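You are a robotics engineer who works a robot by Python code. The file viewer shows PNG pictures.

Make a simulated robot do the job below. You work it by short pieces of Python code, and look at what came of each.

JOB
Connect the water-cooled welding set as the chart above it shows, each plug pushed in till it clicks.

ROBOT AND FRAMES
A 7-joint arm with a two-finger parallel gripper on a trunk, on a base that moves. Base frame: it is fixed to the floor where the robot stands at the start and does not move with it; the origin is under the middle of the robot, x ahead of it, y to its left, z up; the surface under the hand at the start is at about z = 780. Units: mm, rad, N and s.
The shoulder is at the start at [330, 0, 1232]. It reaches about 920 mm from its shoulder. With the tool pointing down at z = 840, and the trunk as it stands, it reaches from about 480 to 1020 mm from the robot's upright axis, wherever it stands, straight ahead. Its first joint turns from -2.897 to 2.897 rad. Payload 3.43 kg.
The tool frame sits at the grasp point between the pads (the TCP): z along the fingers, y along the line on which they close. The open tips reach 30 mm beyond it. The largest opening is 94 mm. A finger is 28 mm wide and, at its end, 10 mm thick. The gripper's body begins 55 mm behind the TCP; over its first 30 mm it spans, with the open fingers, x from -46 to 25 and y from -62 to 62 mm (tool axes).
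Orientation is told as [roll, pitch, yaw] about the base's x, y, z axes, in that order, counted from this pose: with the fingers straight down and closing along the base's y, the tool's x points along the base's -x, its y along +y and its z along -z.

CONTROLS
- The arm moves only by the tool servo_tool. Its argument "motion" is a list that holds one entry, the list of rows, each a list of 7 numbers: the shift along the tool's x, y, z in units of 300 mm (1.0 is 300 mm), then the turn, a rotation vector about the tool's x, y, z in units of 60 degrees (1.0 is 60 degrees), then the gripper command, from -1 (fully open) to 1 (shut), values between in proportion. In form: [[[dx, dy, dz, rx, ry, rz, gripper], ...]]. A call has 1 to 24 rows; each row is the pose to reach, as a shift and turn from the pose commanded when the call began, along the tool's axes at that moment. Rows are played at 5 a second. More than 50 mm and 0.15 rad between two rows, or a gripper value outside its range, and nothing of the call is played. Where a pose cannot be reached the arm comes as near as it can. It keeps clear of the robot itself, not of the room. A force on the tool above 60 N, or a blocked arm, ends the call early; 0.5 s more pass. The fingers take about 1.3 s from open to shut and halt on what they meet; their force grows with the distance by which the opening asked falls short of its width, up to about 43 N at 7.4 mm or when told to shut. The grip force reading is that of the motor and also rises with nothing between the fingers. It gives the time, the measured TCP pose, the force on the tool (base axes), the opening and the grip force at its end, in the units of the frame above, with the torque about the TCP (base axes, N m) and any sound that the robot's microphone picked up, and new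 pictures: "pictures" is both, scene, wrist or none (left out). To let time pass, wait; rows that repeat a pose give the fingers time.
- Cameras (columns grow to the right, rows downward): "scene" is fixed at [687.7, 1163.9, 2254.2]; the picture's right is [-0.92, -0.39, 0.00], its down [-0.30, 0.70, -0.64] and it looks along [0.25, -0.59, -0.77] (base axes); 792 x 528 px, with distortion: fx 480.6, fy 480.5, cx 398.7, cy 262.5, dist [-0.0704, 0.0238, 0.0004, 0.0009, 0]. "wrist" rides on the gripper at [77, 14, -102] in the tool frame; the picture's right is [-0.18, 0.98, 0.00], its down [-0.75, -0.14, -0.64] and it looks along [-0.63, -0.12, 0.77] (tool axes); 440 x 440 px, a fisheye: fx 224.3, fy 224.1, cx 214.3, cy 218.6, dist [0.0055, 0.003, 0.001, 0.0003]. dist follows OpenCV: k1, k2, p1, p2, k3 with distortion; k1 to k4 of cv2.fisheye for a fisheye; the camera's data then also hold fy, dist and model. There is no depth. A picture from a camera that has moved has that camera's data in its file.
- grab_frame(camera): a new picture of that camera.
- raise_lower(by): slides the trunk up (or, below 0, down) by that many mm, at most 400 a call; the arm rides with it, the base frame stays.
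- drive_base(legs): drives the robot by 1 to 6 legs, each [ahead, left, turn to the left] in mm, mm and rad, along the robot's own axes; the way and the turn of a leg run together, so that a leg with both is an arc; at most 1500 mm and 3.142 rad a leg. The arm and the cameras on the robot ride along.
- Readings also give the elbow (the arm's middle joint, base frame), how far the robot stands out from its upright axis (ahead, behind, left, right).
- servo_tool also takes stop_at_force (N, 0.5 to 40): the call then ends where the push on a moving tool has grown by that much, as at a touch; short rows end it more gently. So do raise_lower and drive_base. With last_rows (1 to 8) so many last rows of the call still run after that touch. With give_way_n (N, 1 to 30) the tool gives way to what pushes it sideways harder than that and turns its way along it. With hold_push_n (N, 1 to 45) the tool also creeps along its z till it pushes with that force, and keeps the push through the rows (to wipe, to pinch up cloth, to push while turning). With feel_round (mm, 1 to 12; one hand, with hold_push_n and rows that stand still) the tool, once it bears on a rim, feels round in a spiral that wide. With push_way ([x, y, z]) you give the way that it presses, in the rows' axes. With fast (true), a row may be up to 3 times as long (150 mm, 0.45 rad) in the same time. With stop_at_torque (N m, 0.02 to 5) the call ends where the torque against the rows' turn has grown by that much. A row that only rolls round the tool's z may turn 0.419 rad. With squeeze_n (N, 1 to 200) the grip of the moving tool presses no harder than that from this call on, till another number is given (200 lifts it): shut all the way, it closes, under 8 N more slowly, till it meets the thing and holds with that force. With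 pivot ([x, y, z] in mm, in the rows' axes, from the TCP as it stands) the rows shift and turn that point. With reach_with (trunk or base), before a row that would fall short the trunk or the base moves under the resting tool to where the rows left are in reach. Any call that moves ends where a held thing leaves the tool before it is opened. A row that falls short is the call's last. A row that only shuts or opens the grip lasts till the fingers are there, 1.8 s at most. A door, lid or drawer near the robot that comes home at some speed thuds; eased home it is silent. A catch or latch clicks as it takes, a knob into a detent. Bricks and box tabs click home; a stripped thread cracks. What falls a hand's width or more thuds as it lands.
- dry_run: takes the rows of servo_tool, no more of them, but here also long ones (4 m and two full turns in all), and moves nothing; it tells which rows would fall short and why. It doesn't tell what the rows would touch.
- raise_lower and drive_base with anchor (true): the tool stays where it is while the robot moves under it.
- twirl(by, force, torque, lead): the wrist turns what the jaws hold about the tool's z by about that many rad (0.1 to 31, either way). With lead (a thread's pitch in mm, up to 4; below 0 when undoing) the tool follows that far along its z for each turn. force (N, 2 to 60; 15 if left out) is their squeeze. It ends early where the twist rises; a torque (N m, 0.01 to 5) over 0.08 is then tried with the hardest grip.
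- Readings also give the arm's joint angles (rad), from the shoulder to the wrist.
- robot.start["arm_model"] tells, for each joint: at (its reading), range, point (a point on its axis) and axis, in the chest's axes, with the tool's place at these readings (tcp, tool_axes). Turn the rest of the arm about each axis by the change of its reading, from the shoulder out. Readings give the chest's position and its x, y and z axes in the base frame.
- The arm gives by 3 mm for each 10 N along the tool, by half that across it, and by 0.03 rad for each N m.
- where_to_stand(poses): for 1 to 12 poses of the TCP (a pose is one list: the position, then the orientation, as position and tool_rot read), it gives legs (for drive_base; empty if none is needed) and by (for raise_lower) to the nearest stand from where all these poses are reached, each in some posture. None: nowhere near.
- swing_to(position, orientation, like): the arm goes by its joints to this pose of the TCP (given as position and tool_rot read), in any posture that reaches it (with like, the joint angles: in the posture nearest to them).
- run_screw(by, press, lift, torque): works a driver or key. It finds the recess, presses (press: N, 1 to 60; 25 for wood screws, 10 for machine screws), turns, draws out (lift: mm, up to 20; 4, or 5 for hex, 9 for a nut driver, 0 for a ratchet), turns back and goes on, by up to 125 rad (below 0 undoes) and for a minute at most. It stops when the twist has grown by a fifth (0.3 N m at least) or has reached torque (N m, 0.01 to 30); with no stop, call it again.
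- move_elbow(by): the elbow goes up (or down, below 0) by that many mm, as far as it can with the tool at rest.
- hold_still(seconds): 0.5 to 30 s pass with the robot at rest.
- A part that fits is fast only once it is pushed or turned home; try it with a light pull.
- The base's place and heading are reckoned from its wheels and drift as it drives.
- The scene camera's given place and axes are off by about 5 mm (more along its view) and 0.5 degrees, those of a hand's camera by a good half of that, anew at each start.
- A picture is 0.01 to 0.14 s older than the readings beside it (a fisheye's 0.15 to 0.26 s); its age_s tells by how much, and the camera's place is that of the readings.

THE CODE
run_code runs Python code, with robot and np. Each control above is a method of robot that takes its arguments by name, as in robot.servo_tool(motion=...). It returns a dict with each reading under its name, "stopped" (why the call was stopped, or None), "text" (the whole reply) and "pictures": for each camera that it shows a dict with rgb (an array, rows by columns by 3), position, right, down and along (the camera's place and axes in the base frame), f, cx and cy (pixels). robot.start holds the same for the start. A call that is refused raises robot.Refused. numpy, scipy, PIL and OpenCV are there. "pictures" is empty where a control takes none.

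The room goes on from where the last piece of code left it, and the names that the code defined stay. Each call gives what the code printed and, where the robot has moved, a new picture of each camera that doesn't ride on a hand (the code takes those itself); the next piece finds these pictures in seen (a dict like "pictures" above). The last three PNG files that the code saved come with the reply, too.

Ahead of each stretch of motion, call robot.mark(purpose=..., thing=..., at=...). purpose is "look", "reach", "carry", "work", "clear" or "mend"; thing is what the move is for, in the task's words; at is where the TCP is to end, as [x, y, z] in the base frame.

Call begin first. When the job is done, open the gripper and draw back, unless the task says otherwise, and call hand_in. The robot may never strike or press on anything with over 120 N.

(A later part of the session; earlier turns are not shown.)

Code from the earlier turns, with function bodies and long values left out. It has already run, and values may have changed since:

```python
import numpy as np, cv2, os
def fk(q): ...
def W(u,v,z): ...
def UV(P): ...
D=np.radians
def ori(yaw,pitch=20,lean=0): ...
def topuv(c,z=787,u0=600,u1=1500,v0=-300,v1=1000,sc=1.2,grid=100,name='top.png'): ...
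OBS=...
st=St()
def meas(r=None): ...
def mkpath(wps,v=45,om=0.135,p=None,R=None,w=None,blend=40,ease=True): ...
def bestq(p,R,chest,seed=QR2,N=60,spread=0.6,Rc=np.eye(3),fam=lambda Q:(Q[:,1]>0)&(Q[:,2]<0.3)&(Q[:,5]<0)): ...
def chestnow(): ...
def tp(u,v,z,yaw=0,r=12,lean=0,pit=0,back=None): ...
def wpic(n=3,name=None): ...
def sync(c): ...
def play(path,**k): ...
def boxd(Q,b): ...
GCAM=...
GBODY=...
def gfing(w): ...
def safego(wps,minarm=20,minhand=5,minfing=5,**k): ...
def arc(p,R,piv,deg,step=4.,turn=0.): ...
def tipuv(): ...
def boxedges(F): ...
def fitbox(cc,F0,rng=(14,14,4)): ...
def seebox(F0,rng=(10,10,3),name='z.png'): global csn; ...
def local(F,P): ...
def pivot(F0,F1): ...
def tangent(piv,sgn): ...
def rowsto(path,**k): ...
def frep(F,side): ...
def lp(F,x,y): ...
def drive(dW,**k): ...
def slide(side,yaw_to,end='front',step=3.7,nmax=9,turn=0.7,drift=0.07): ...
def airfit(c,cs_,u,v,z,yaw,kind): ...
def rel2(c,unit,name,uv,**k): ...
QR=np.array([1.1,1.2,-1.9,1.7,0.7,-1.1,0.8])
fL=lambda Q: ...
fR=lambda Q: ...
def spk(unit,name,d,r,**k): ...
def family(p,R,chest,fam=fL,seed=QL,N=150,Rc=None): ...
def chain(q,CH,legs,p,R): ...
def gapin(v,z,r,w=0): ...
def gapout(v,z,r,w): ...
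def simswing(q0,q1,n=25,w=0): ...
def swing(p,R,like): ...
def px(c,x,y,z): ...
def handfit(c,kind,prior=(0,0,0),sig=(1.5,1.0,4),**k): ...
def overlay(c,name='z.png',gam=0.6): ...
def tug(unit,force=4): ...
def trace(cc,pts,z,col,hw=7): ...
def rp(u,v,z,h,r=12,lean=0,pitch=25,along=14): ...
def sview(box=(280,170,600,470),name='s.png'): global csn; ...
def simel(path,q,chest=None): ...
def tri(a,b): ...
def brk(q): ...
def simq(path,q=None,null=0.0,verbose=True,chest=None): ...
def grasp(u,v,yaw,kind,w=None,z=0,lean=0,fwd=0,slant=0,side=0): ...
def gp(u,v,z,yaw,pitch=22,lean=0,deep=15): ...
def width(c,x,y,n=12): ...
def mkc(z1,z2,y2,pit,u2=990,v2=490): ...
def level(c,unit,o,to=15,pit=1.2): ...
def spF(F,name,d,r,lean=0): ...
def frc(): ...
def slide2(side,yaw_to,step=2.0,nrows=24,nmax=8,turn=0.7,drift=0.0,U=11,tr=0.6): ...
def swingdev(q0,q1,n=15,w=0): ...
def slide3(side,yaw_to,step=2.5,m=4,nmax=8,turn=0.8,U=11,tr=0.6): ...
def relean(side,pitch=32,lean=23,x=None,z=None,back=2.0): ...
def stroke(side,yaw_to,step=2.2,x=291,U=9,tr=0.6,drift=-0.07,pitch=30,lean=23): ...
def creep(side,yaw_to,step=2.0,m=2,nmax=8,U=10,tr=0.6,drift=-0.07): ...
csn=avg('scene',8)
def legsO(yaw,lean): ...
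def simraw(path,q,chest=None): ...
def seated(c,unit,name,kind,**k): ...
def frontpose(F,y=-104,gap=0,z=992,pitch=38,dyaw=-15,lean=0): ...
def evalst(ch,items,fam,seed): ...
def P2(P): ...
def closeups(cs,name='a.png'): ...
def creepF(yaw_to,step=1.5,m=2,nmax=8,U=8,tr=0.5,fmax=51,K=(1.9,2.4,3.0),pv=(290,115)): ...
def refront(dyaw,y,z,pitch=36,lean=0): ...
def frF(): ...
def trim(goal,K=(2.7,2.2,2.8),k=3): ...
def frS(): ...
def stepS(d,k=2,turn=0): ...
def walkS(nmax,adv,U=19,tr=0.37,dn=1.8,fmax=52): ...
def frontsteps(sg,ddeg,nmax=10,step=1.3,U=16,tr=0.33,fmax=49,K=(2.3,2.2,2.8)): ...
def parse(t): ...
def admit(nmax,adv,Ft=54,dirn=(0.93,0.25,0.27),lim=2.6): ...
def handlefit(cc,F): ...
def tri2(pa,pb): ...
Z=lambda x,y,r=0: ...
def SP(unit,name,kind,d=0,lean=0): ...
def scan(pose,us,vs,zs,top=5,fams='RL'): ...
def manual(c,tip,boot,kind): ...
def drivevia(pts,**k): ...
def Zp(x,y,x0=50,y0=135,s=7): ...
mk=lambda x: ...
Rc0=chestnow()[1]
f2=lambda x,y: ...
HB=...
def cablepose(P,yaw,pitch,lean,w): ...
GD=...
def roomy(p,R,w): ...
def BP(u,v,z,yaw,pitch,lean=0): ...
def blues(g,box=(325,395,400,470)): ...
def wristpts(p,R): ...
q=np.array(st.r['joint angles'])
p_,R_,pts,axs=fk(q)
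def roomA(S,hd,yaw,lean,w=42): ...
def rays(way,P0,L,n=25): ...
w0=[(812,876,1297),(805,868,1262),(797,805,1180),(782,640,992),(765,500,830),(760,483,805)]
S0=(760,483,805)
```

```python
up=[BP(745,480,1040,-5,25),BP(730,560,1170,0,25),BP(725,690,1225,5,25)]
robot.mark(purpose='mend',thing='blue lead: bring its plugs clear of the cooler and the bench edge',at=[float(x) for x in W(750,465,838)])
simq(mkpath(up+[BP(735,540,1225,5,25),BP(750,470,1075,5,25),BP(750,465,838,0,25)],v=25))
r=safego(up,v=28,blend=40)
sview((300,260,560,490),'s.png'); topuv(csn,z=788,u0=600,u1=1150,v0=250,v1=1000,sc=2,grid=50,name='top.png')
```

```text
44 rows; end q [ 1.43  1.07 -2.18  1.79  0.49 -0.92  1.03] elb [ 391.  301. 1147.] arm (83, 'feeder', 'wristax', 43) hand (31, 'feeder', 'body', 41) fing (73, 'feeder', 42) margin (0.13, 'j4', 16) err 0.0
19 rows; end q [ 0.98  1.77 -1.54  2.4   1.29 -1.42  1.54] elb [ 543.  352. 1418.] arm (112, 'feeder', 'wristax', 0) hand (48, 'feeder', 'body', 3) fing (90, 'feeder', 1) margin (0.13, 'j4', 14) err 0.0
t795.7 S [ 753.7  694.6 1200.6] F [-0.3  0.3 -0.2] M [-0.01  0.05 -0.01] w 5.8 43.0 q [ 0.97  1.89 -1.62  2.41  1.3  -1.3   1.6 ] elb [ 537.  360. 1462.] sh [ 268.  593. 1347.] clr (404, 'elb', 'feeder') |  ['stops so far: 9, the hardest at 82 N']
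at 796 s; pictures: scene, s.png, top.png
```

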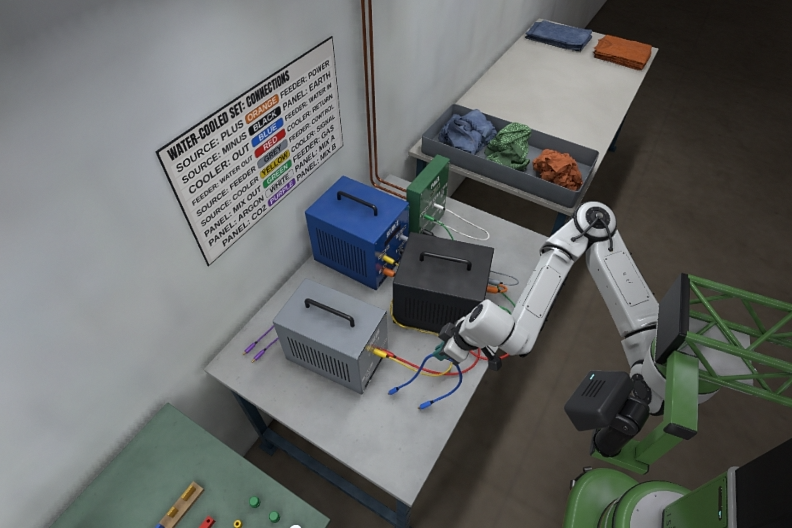

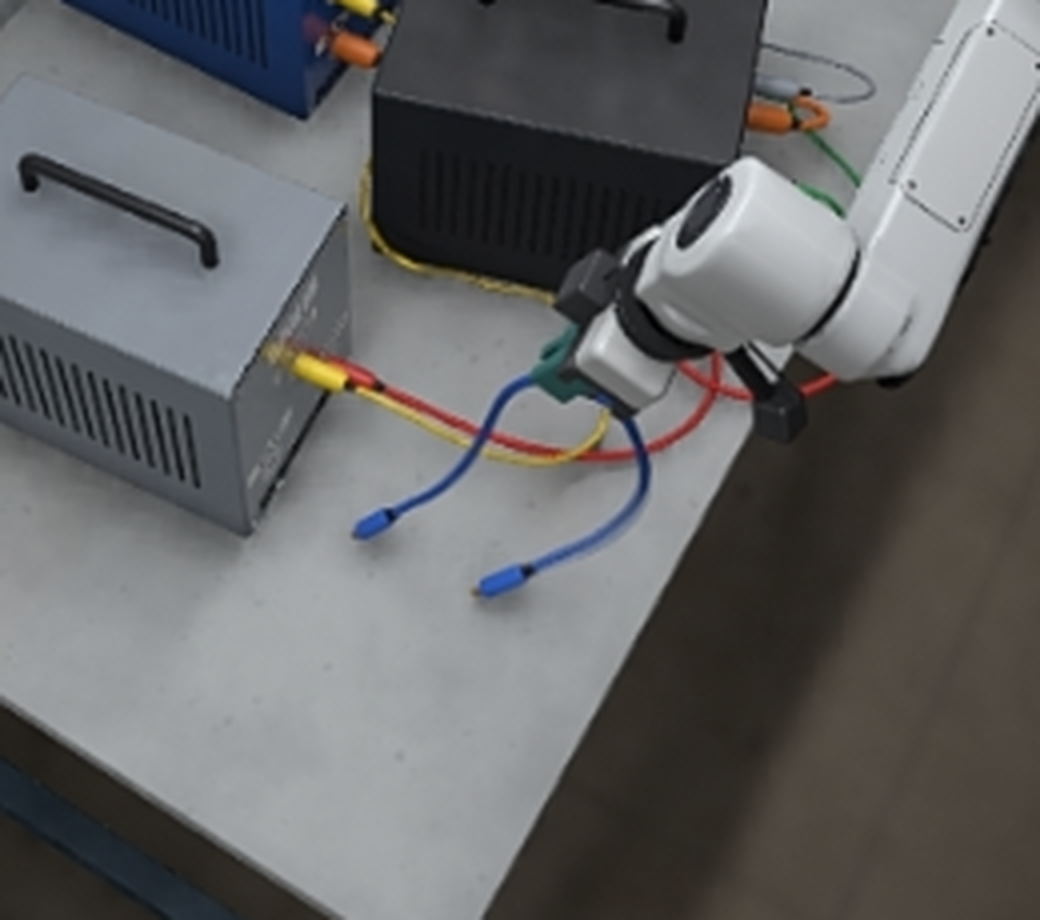

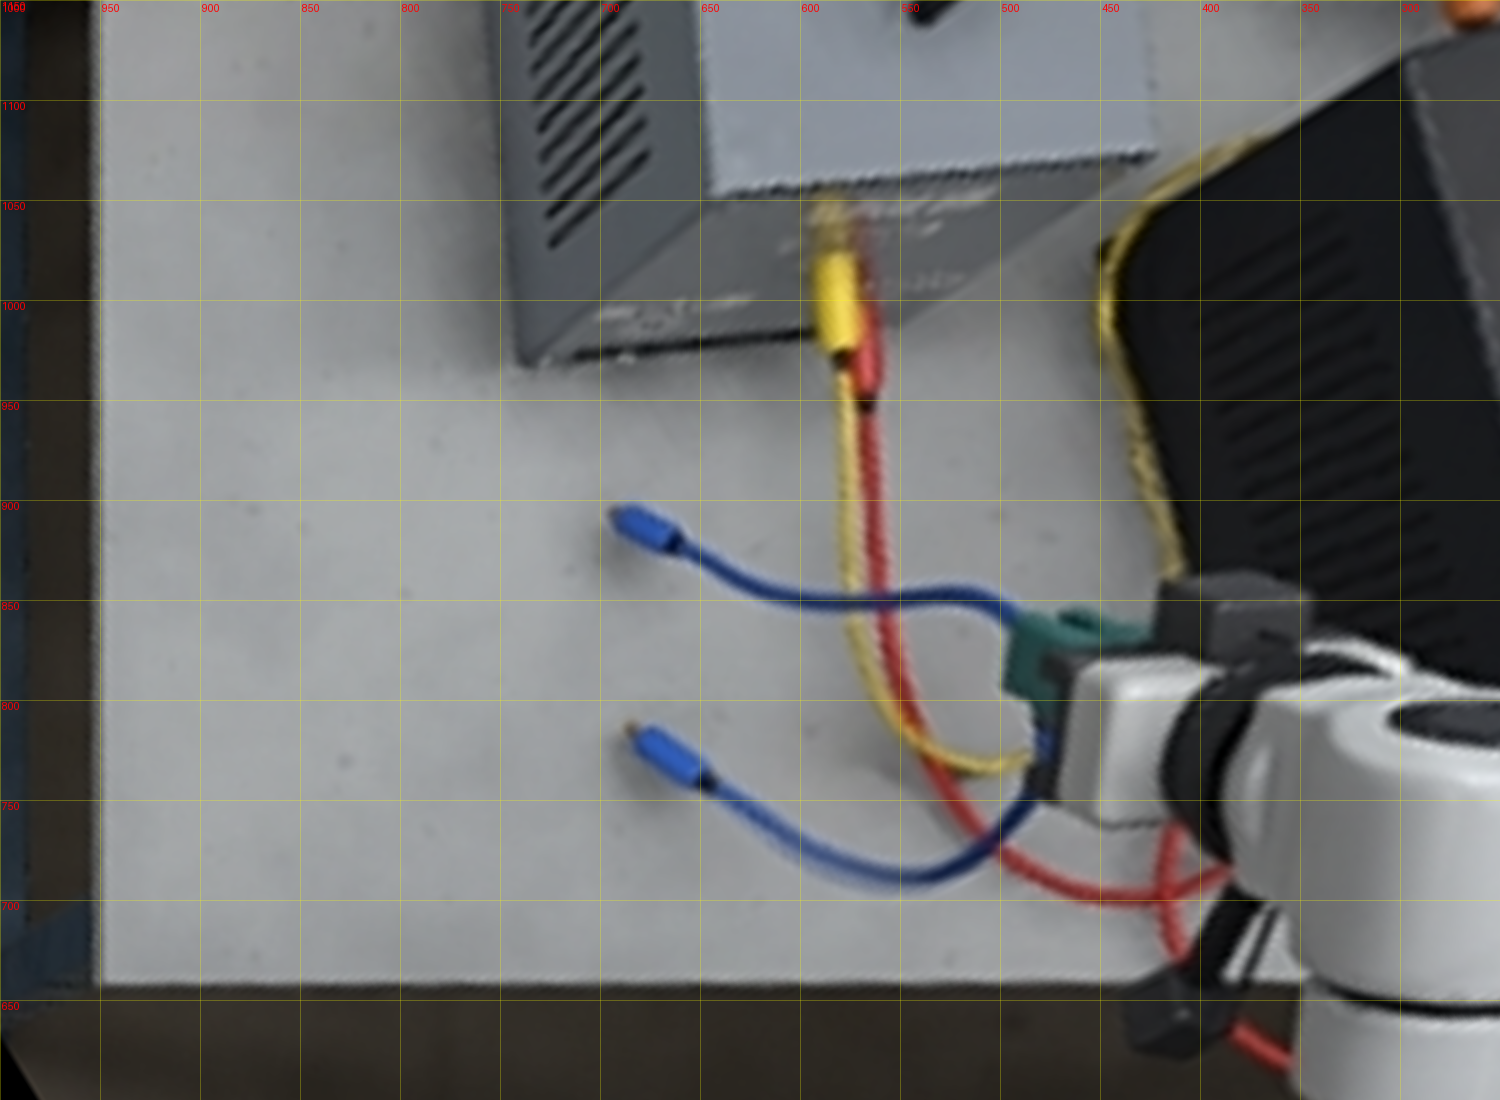

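```python
def rays2(way,P0,L,sag=25,n=25):
    P=np.array(P0,float); tr=[P.copy()]
    for a,b in zip(way[:-1],way[1:]):
        for t in np.linspace(0,1,n)[1:]:
            h=np.array(a)+(np.array(b)-a)*t; hh=h[2]-785; hi=np.sqrt(max(L*L-hh**2,60**2)); lo=np.sqrt(max((L-sag*hh/400)**2-hh**2,0)); d=P-h[:2]; r=np.linalg.norm(d)
            P=h[:2]+d/r*np.clip(r,lo,hi); tr.append(P.copy())
    return np.array(tr)
S0=(724,690,1192)
for way in ([S0,(770,580,1192),(800,480,1160),(790,470,1050),(755,465,900),(750,465,805)],
            [S0,(780,580,1192),(820,480,1165),(810,470,1050),(760,465,900),(750,465,805)],
            [S0,(760,560,1195),(790,440,1165),(790,440,1080),(755,460,900),(750,465,805)],
            [S0,(760,560,1195),(780,420,1165),(785,420,1090),(750,460,900),(745,462,805)]):
    a=rays2(way,(893,695),455,20); b=rays2(way,(785,686),475,45)
    print('A',a[-1].round(),'min v',a[:,1].min().round(),'| B',(b[-1]).round(),'v range',b[:,1].min().round(),b[:,1].max().round())
```

```text
A [971. 861.] min v 695.0 | B [951. 892.] v range 686.0 892.0
A [959. 867.] min v 695.0 | B [944. 896.] v range 686.0 896.0
A [966. 864.] min v 673.0 | B [935. 900.] v range 686.0 900.0
A [960. 861.] min v 653.0 | B [936. 894.] v range 686.0 894.0
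at 796 s; pictures: none, as the robot has not moved
```

```python
w=[BP(755,580,1228,0,25),BP(780,465,1195,-5,25)]
r=safego(w,v=22,blend=30)
sview((300,260,560,490),'s.png'); topuv(csn,z=788,u0=600,u1=1150,v0=250,v1=1000,sc=2,grid=50,name='top.png')
```

```text
12 rows; end q [ 1.39  1.8  -1.69  2.2   1.28 -1.14  1.17] elb [ 424.  263. 1426.] arm (331, 'feeder', 'fore', 11) hand (201, 'feeder', 'body', 11) fing (160, 'feeder', 11) margin (0.17, 'j4', 0) err 0.0
t799.0 S [ 810.4  464.9 1171.5] F [-0.7  0.6 -0.1] M [0.   0.05 0.  ] w 5.8 42.9 q [ 1.38  1.8  -1.7   2.21  1.26 -1.14  1.18] elb [ 420.  264. 1432.] sh [ 268.  593. 1347.] clr (332, 'fore', 'feeder') |  ['stops so far: 9, the hardest at 82 N']
at 799 s; pictures: scene, s.png, top.png
```

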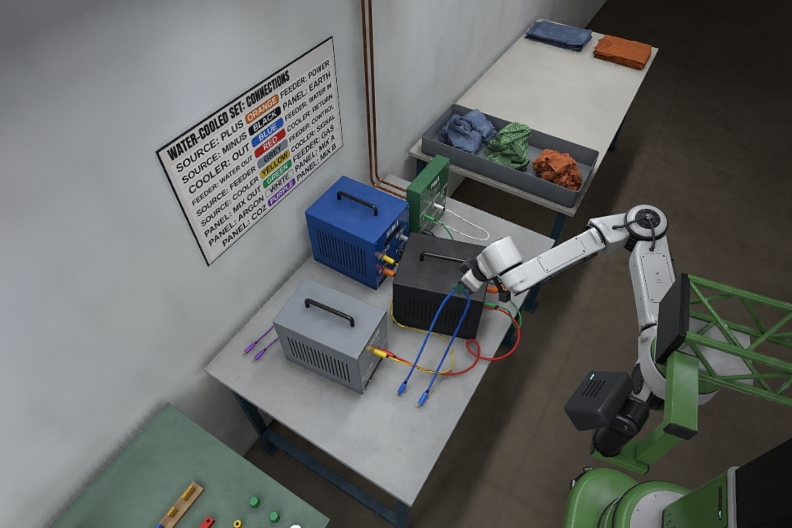

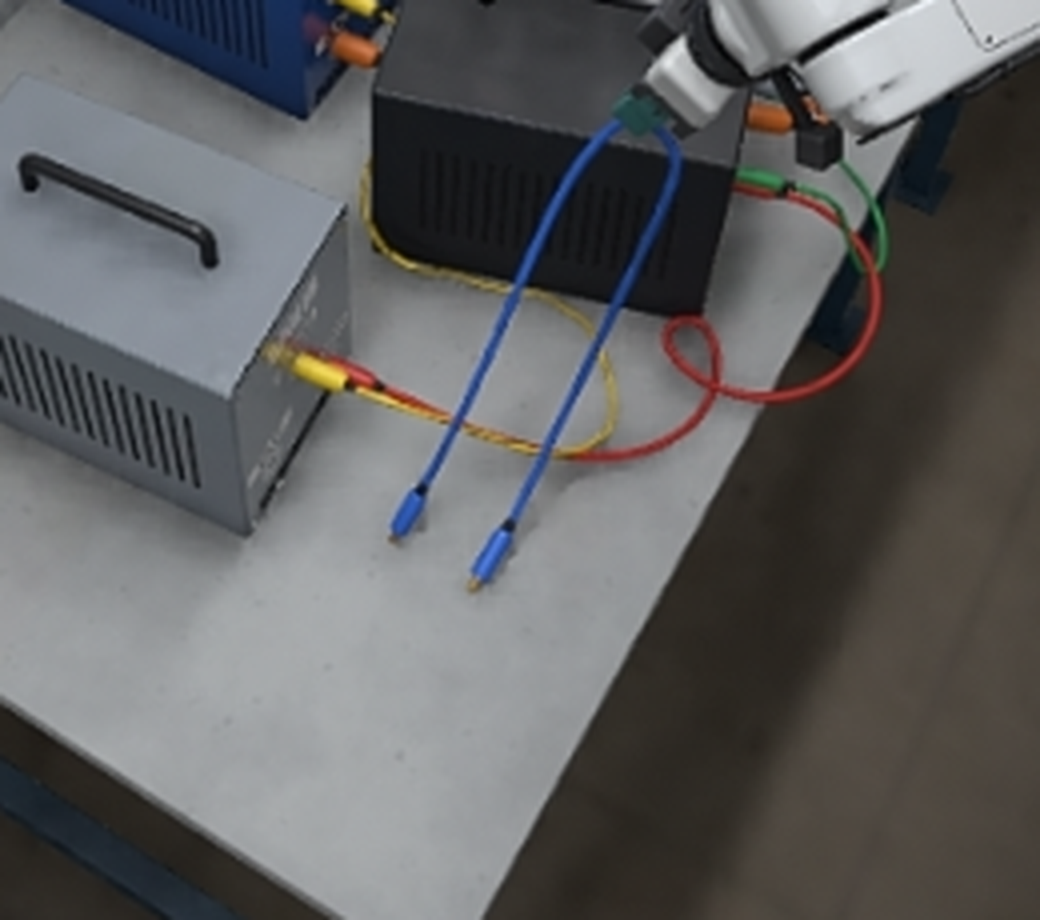

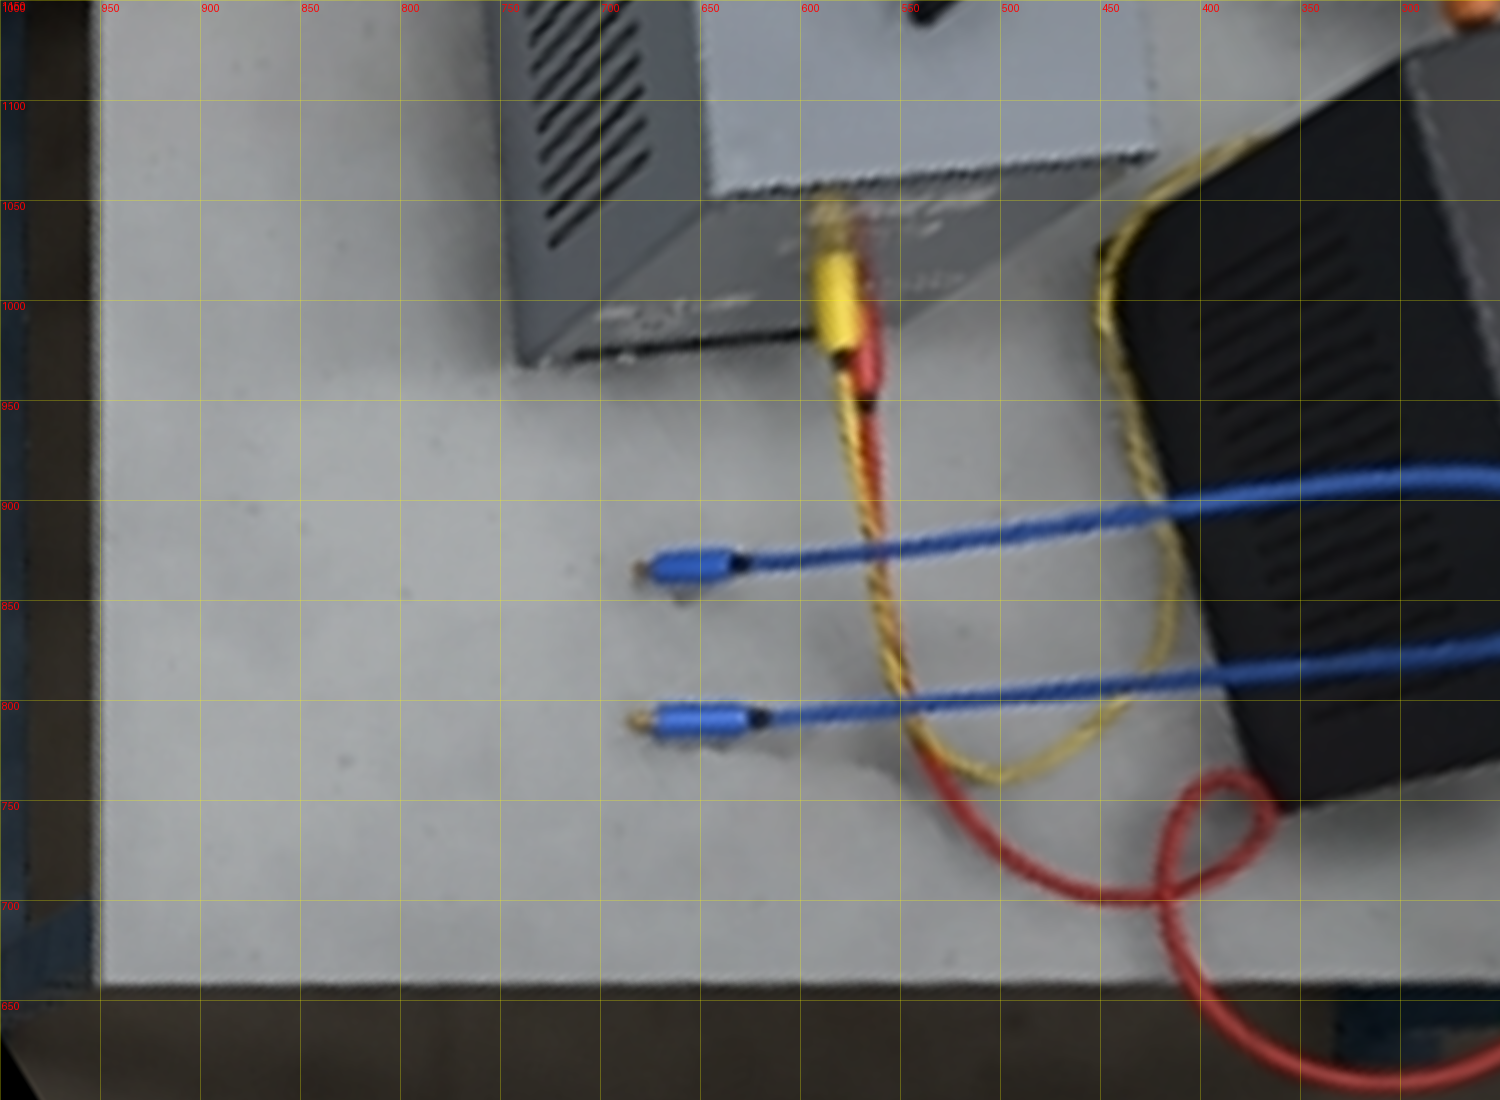

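```python
w=[BP(778,462,1080,-5,25),BP(765,462,930,-5,25),BP(755,465,840,-5,25)]
r=safego(w,v=22,blend=30)
sview((300,260,560,490),'s.png'); topuv(csn,z=788,u0=600,u1=1150,v0=250,v1=1000,sc=2,grid=50,name='top.png'); c=wpic(2,'w.png')
```

```text
18 rows; end q [ 1.34  1.16 -2.25  1.78  0.47 -0.88  1.27] elb [ 420.  297. 1178.] arm (86, 'feeder', 'wristax', 16) hand (23, 'feeder', 'body', 11) fing (64, 'feeder', 7) margin (0.31, 'j3', 17) err 0.0
t803.0 S [787.8 463.  817.3] F [0.3 0.5 0.5] M [0.02 0.   0.04] w 6.0 42.4 q [ 1.34  1.17 -2.26  1.78  0.46 -0.88  1.28] elb [ 421.  296. 1175.] sh [ 268.  592. 1346.] clr (89, 'wristax', 'feeder') |  ['stops so far: 9, the hardest at 82 N']
at 803 s; pictures: scene, s.png, top.png, w.png
```

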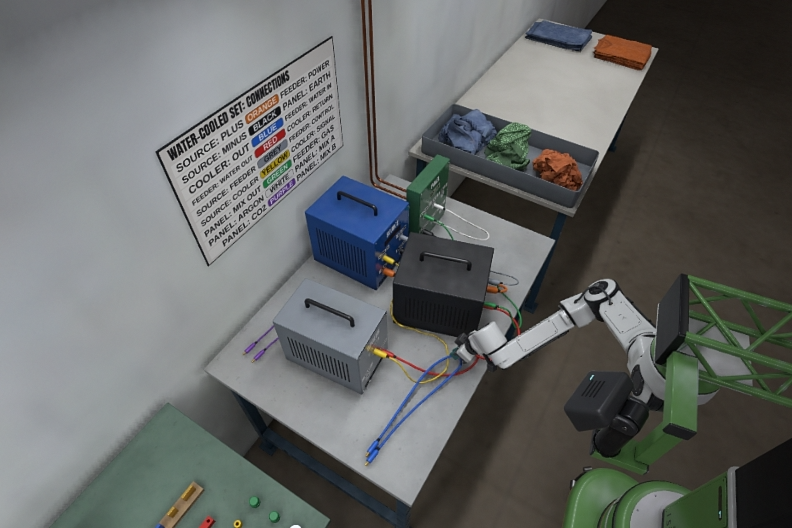

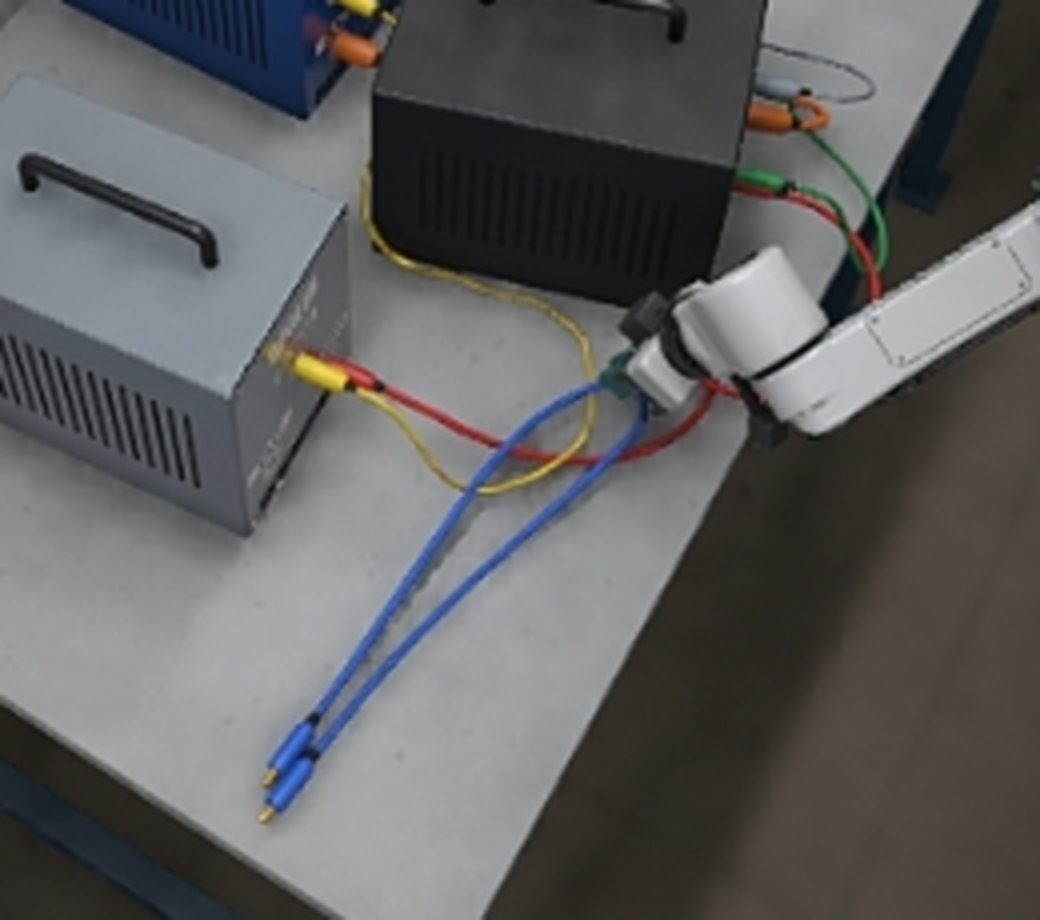

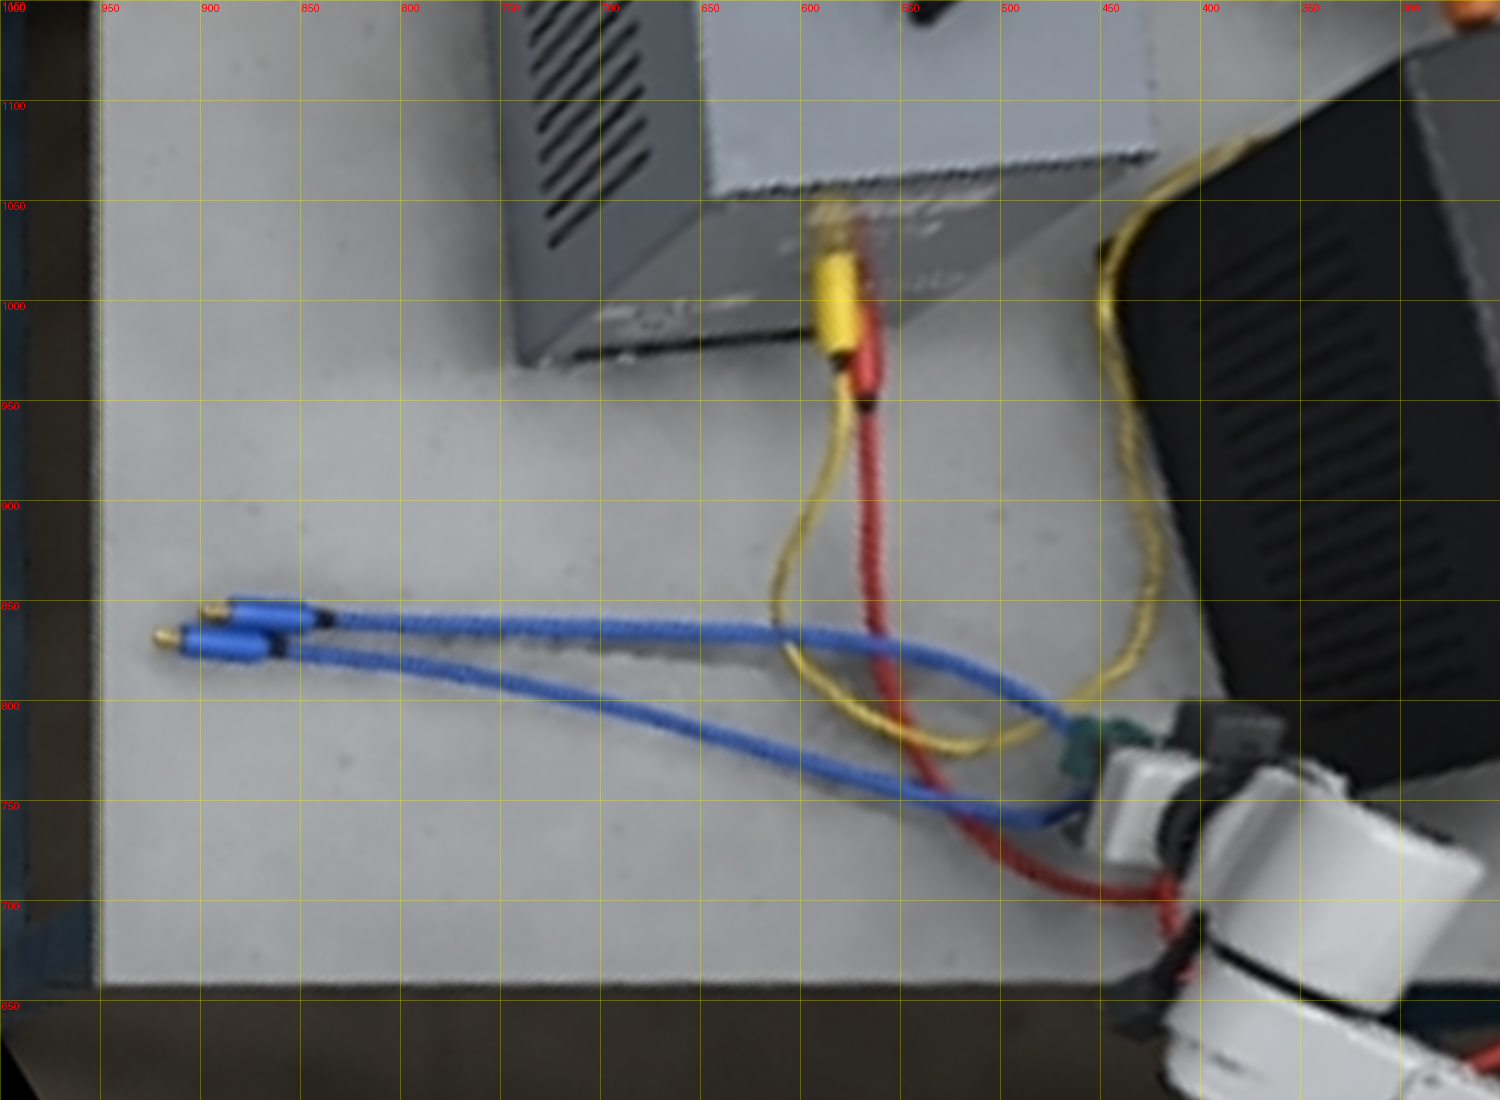

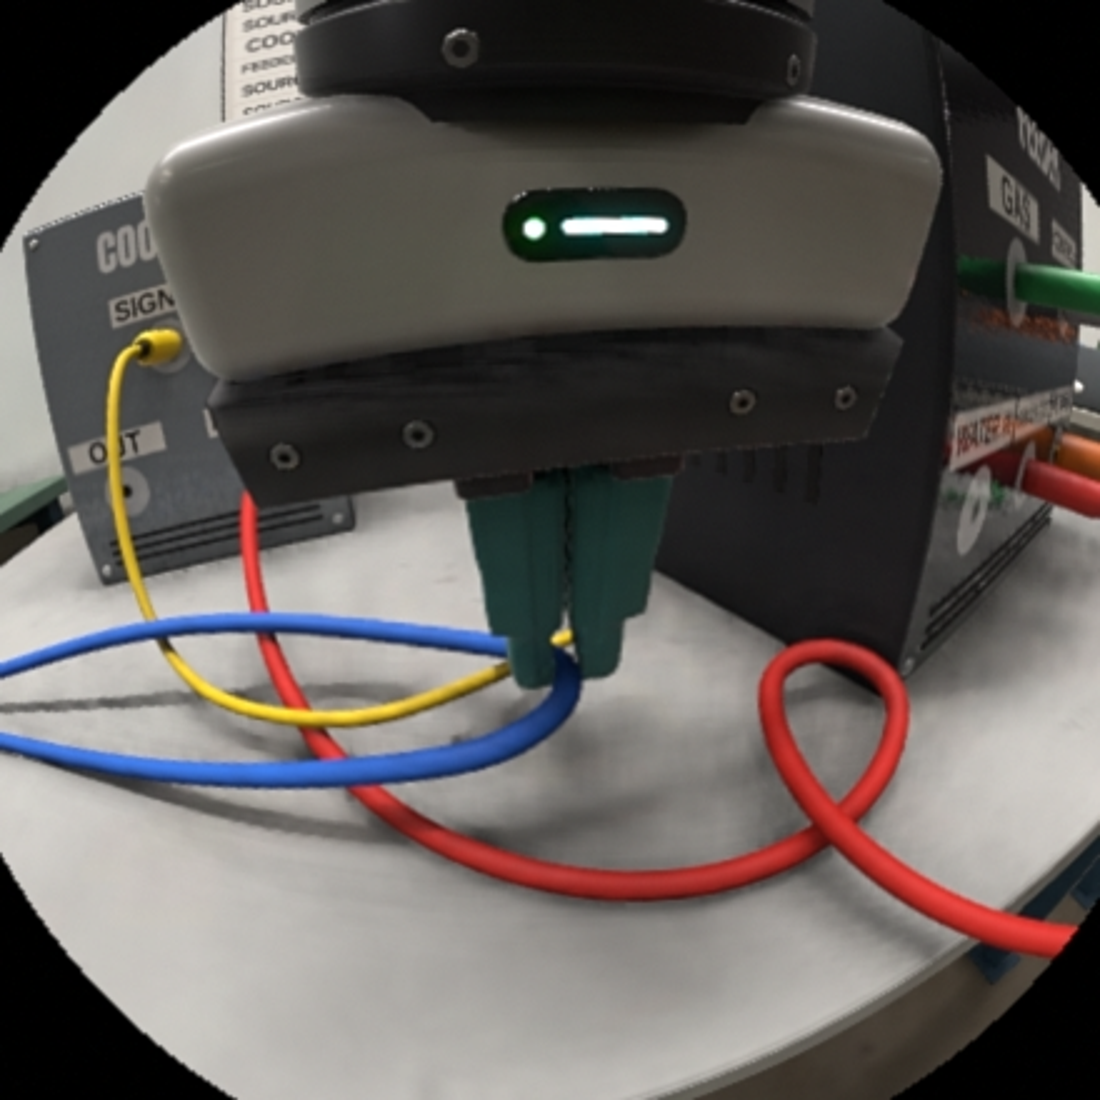

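```python
robot.mark(purpose='clear',thing='loop of the blue lead',at=[float(x) for x in st.p+[0,0,70]])
r=play([(st.p-[0,0,5],st.R,0),(st.p-[0,0,7],st.R,22)]); st.held=0
r=play([(st.p,st.R,22)])
hov=tp(838,775,788+62,87,8)
robot.mark(purpose='reach',thing='first plug of the blue lead',at=[float(x) for x in tp(845,886,788,88,8)[0]])
r=safego([(st.p+[0,0,60]+W(0,5,0),st.R,22),(W(780,600,930),ori(40,22),20),(hov[0],hov[1],19),(hov[0],hov[1],19)],blend=25)
c=wpic(3,'w.png'); sview((300,260,560,490),'s.png'); topuv(c,z=786,u0=740,u1=940,v0=680,v1=960,sc=5,grid=20,name='top.png')
```

```text
t803.9 S [786.8 464.2 810.4] F [-0.4 -0.   0.6] M [-0.    0.01  0.  ] w 22.3 0.1 q [ 1.33  1.15 -2.26  1.76  0.46 -0.87  1.27] elb [ 422.  298. 1175.] sh [ 268.  592. 1346.] clr (88, 'wristax', 'feeder') |  ['stops so far: 9, the hardest at 82 N']
t804.2 S [786.8 464.1 810.5] F [-0.6 -0.7 -0.6] M [ 0.   -0.03  0.05] w 22.3 0.0 q [ 1.33  1.16 -2.26  1.76  0.46 -0.87  1.27] elb [ 422.  298. 1175.] sh [ 268.  592. 1346.] clr (88, 'wristax', 'feeder') |  ['mean force: [0.56, 0.21, 0.12]', 'stops so far: 9, the hardest at 82 N']
15 rows; end q [ 0.52  1.43 -2.17  1.36  1.83 -0.63 -0.67] elb [ 619.  493. 1272.] arm (90, 'feeder', 'wristax', 0) hand (31, 'feeder', 'body', 0) fing (67, 'feeder', 0) margin (0.21, 'j3', 11) err 0.0
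t807.7 S [837.6 777.3 851.6] F [ 0.  -0.2 -0.9] M [-0.02  0.01  0.04] w 19.7 0.1 q [ 0.56  1.36 -2.08  1.38  1.7  -0.71 -0.62] elb [ 612.  483. 1256.] sh [ 268.  592. 1347.] clr (102, 'wristax', 'cooler') |  ['stops so far: 9, the hardest at 82 N']
at 808 s; pictures: scene, w.png, s.png, top.png
```

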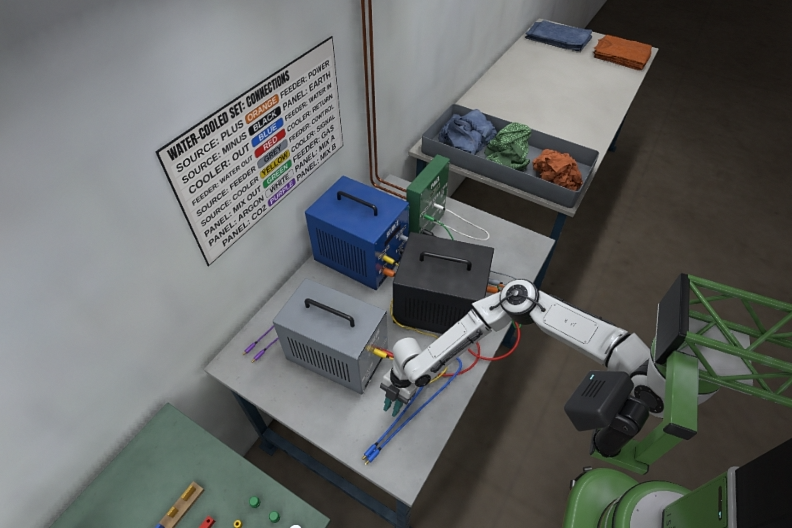

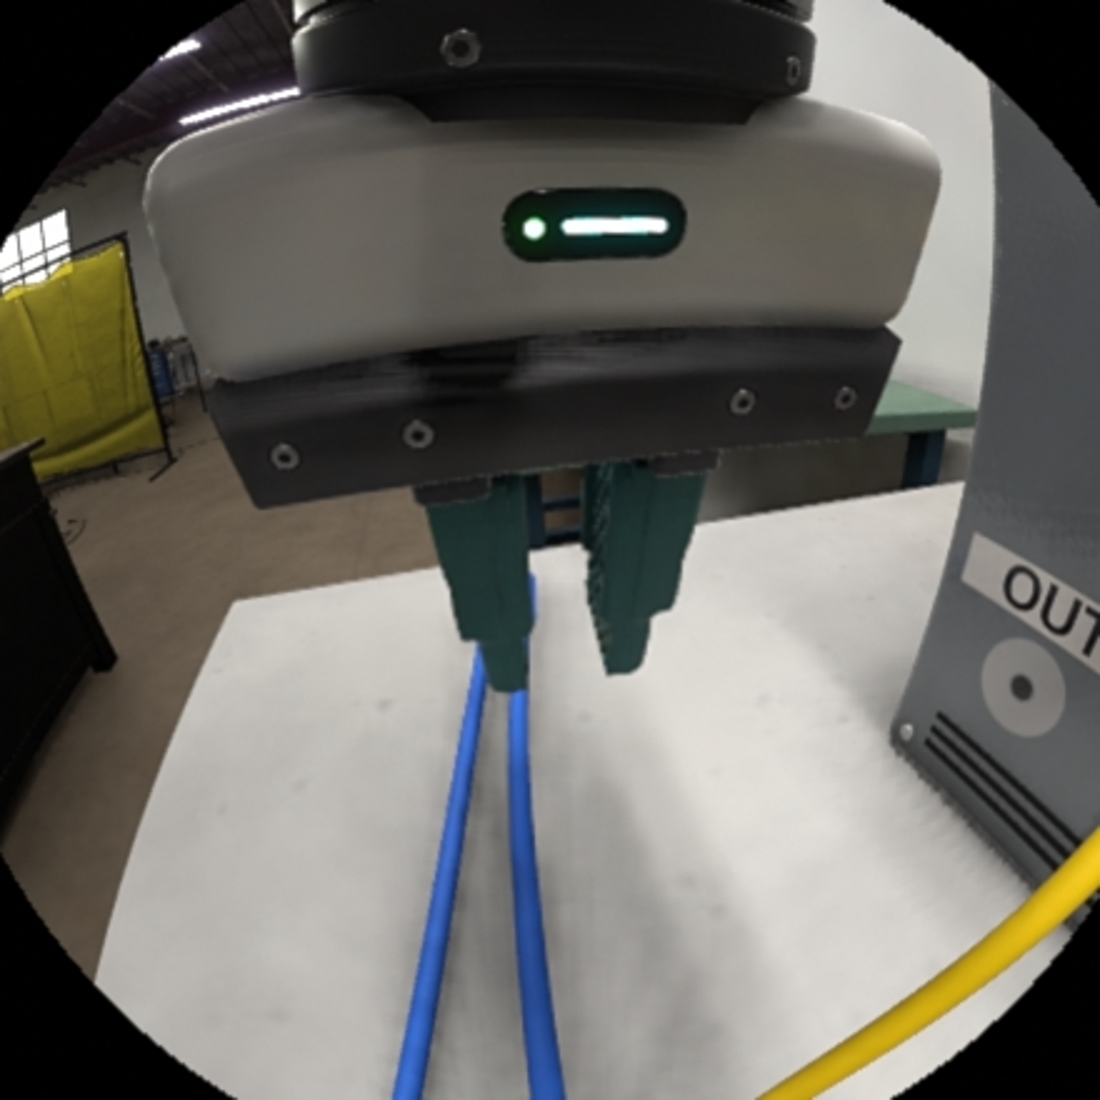

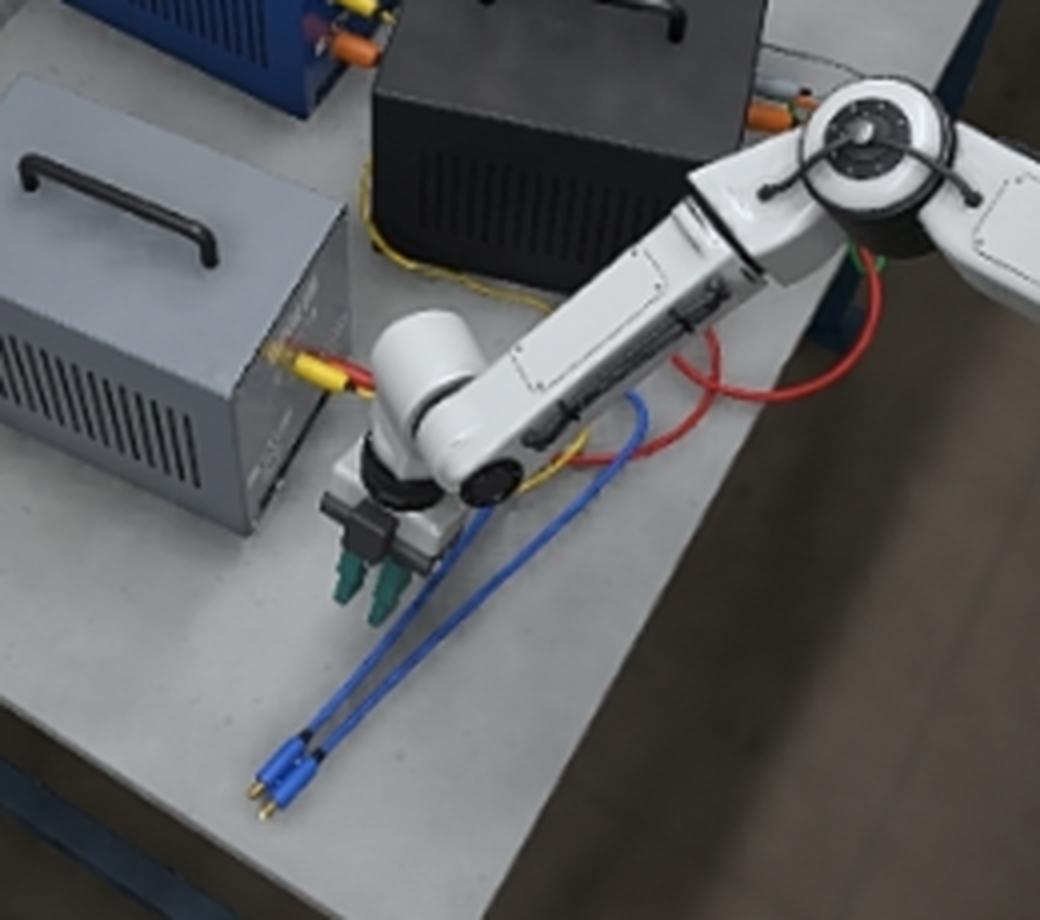

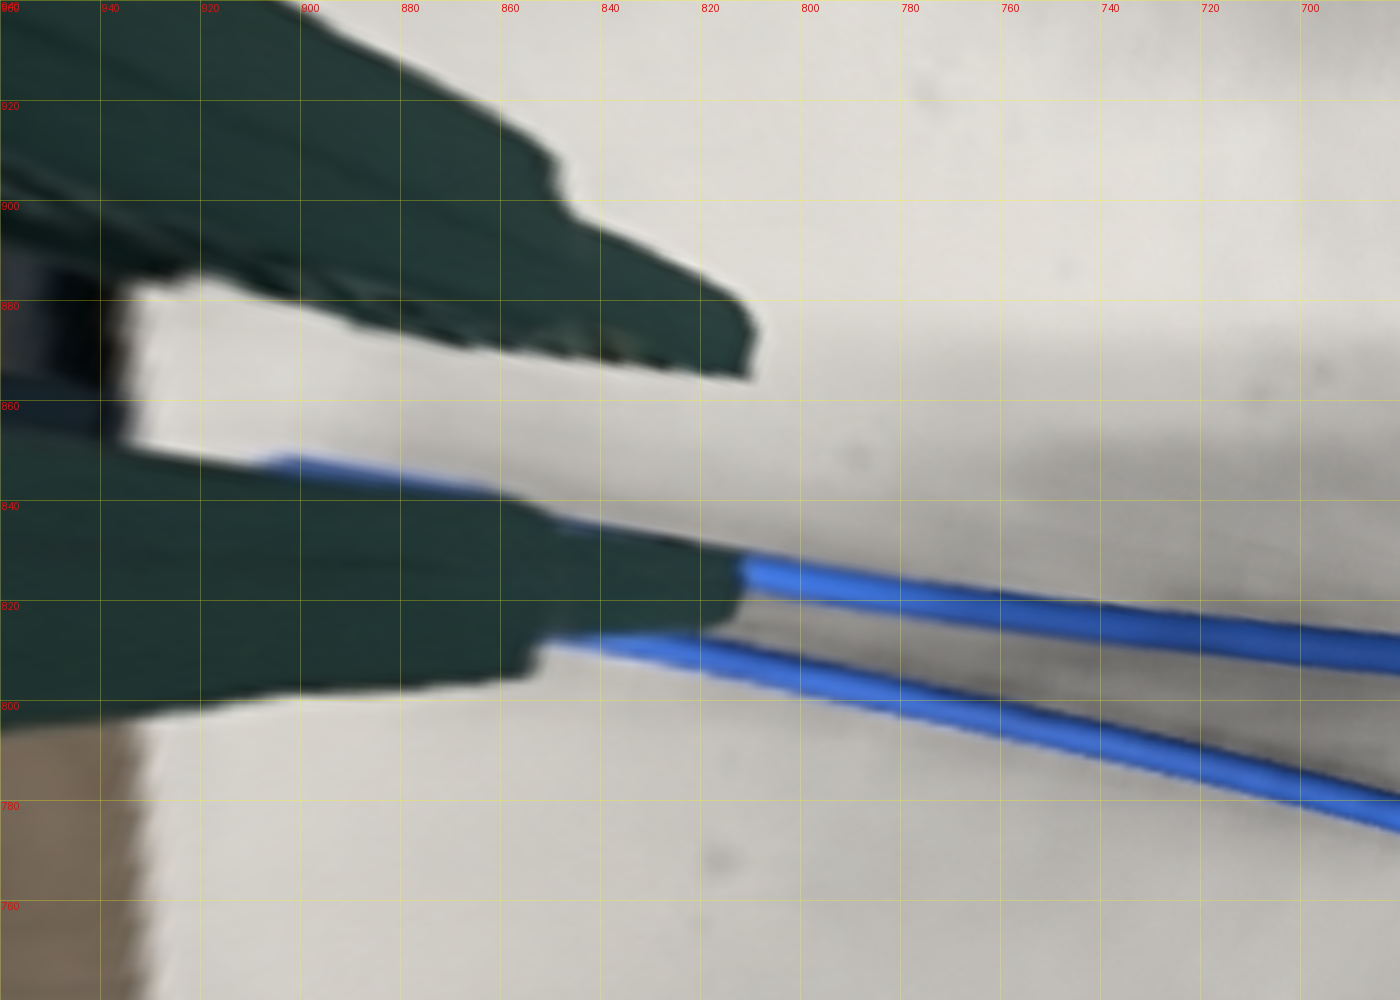

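```python
sync(c); st.rad=8
def CP(u,v,z,yaw,w):   # lowest fingertip corner at (u,v,z)
    R=ori(yaw,22); return (W(u,v,z)-R@[14,0,30],R,w)
a=CP(817,740,780.8,80,19)
print(roomy(a[0],a[1],19))
path=mkpath([CP(818,742,812,81,19),CP(817,740,786,80,19)],v=20,blend=10)+[CP(817,740,z,80,19) for z in(783,781.3,780,778.5)]
r=play(path,stop_at_force=2.5)
p,R=meas(); print('corner',UV(p+R@[14,0,30]).round(1))
c=wpic(2,'w.png')
```

```text
{'feeder': 219.7, 'cooler': 79.9, 'pRETURN': 102.8, 'pSIGNAL': 56.5, 'red': 82.2, 'f': 114.8}
t811.6 S [822.1 772.1 786. ] F [-0.8  0.6  1.1] M [0.02 0.02 0.02] w 19.7 0.4 q [ 0.55  1.28 -2.19  1.35  1.56 -0.56 -0.42] elb [ 602.  487. 1219.] sh [ 268.  592. 1346.] clr (93, 'wristax', 'pSIGNAL') | stopped in row 9: the force on the tool changed by as much as was asked; th ['stops so far: 9, the hardest at 82 N']
corner [816.5 740.9 779.5]
at 812 s; pictures: scene, w.png
```

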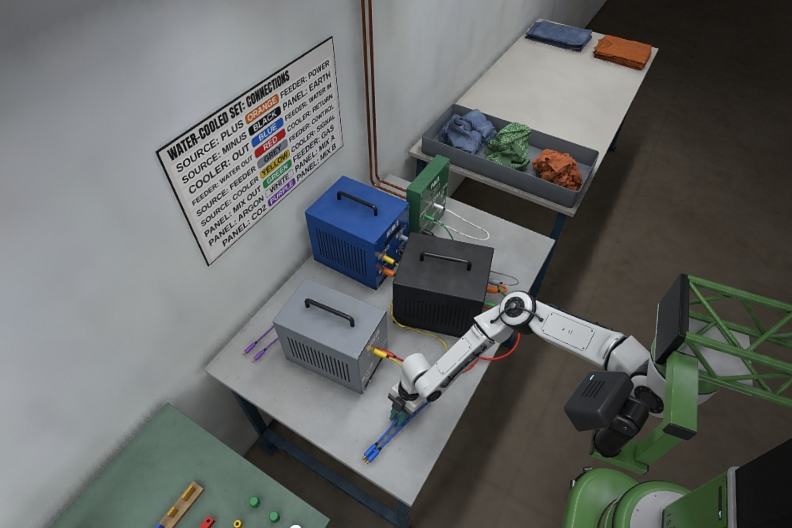

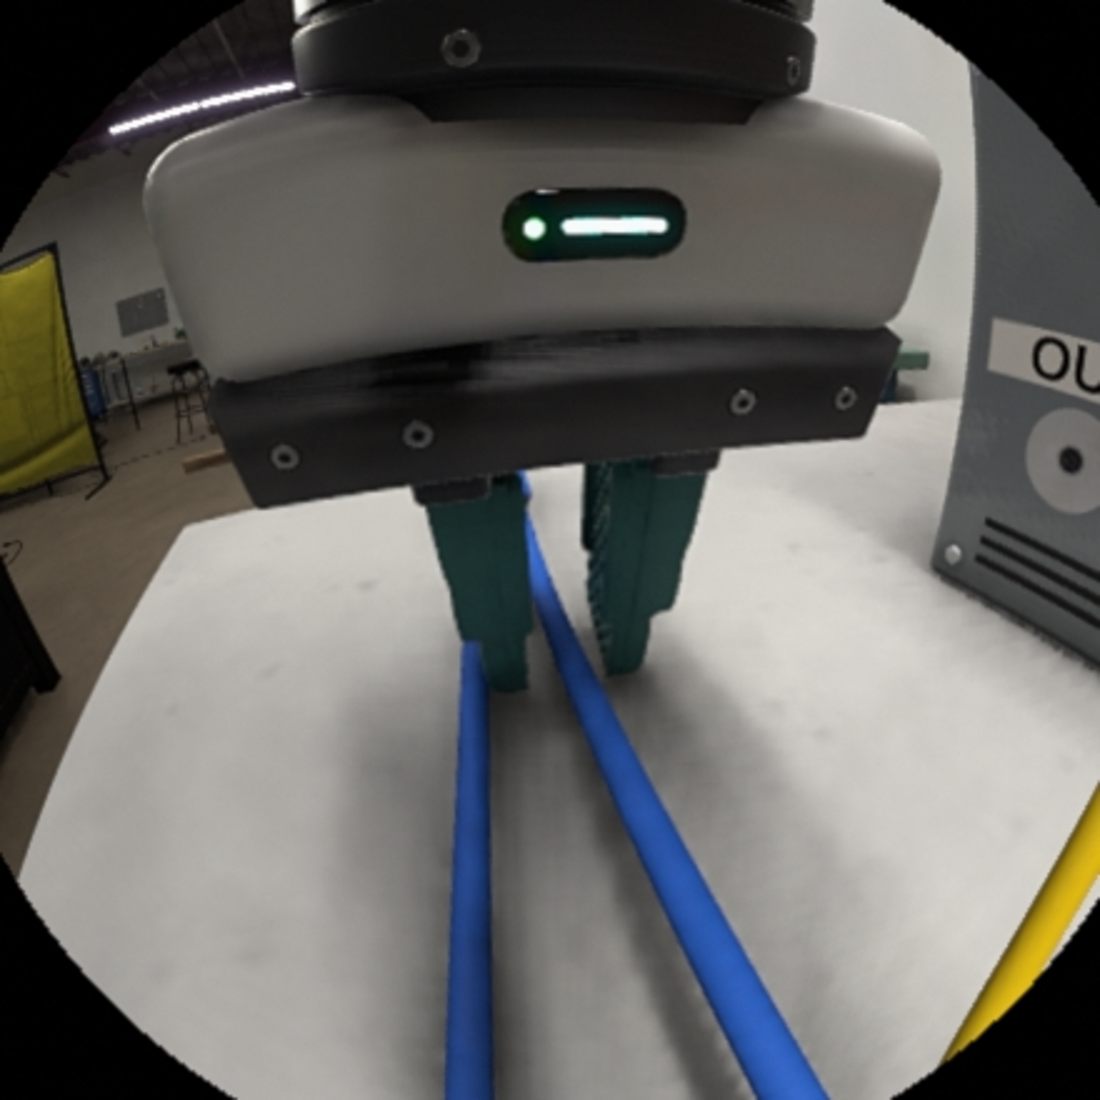

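```python
z=780.6
path=mkpath([CP(818,760,z,80,42),CP(823,800,z,80,46),CP(829,832,z,80,46)],v=14,blend=10)+[CP(829,832,z,80,46)]
r=play(path)
c=wpic(3,'w.png'); topuv(c,z=788,u0=760,u1=900,v0=780,v1=960,sc=6,grid=20,name='top.png'); sview((330,400,440,490),'s.png')
```

```text
t814.2 S [835.  861.4 786.9] F [-1.   1.4  2.9] M [ 0.06  0.06 -0.03] w 45.6 0.0 q [ 0.33  1.22 -2.08  1.15  1.6  -0.61 -0.41] elb [ 611.  565. 1204.] sh [ 268.  592. 1346.] clr (100, 'wristax', 'cooler') |  ['stops so far: 9, the hardest at 82 N']
at 814 s; pictures: scene, w.png, top.png, s.png
```

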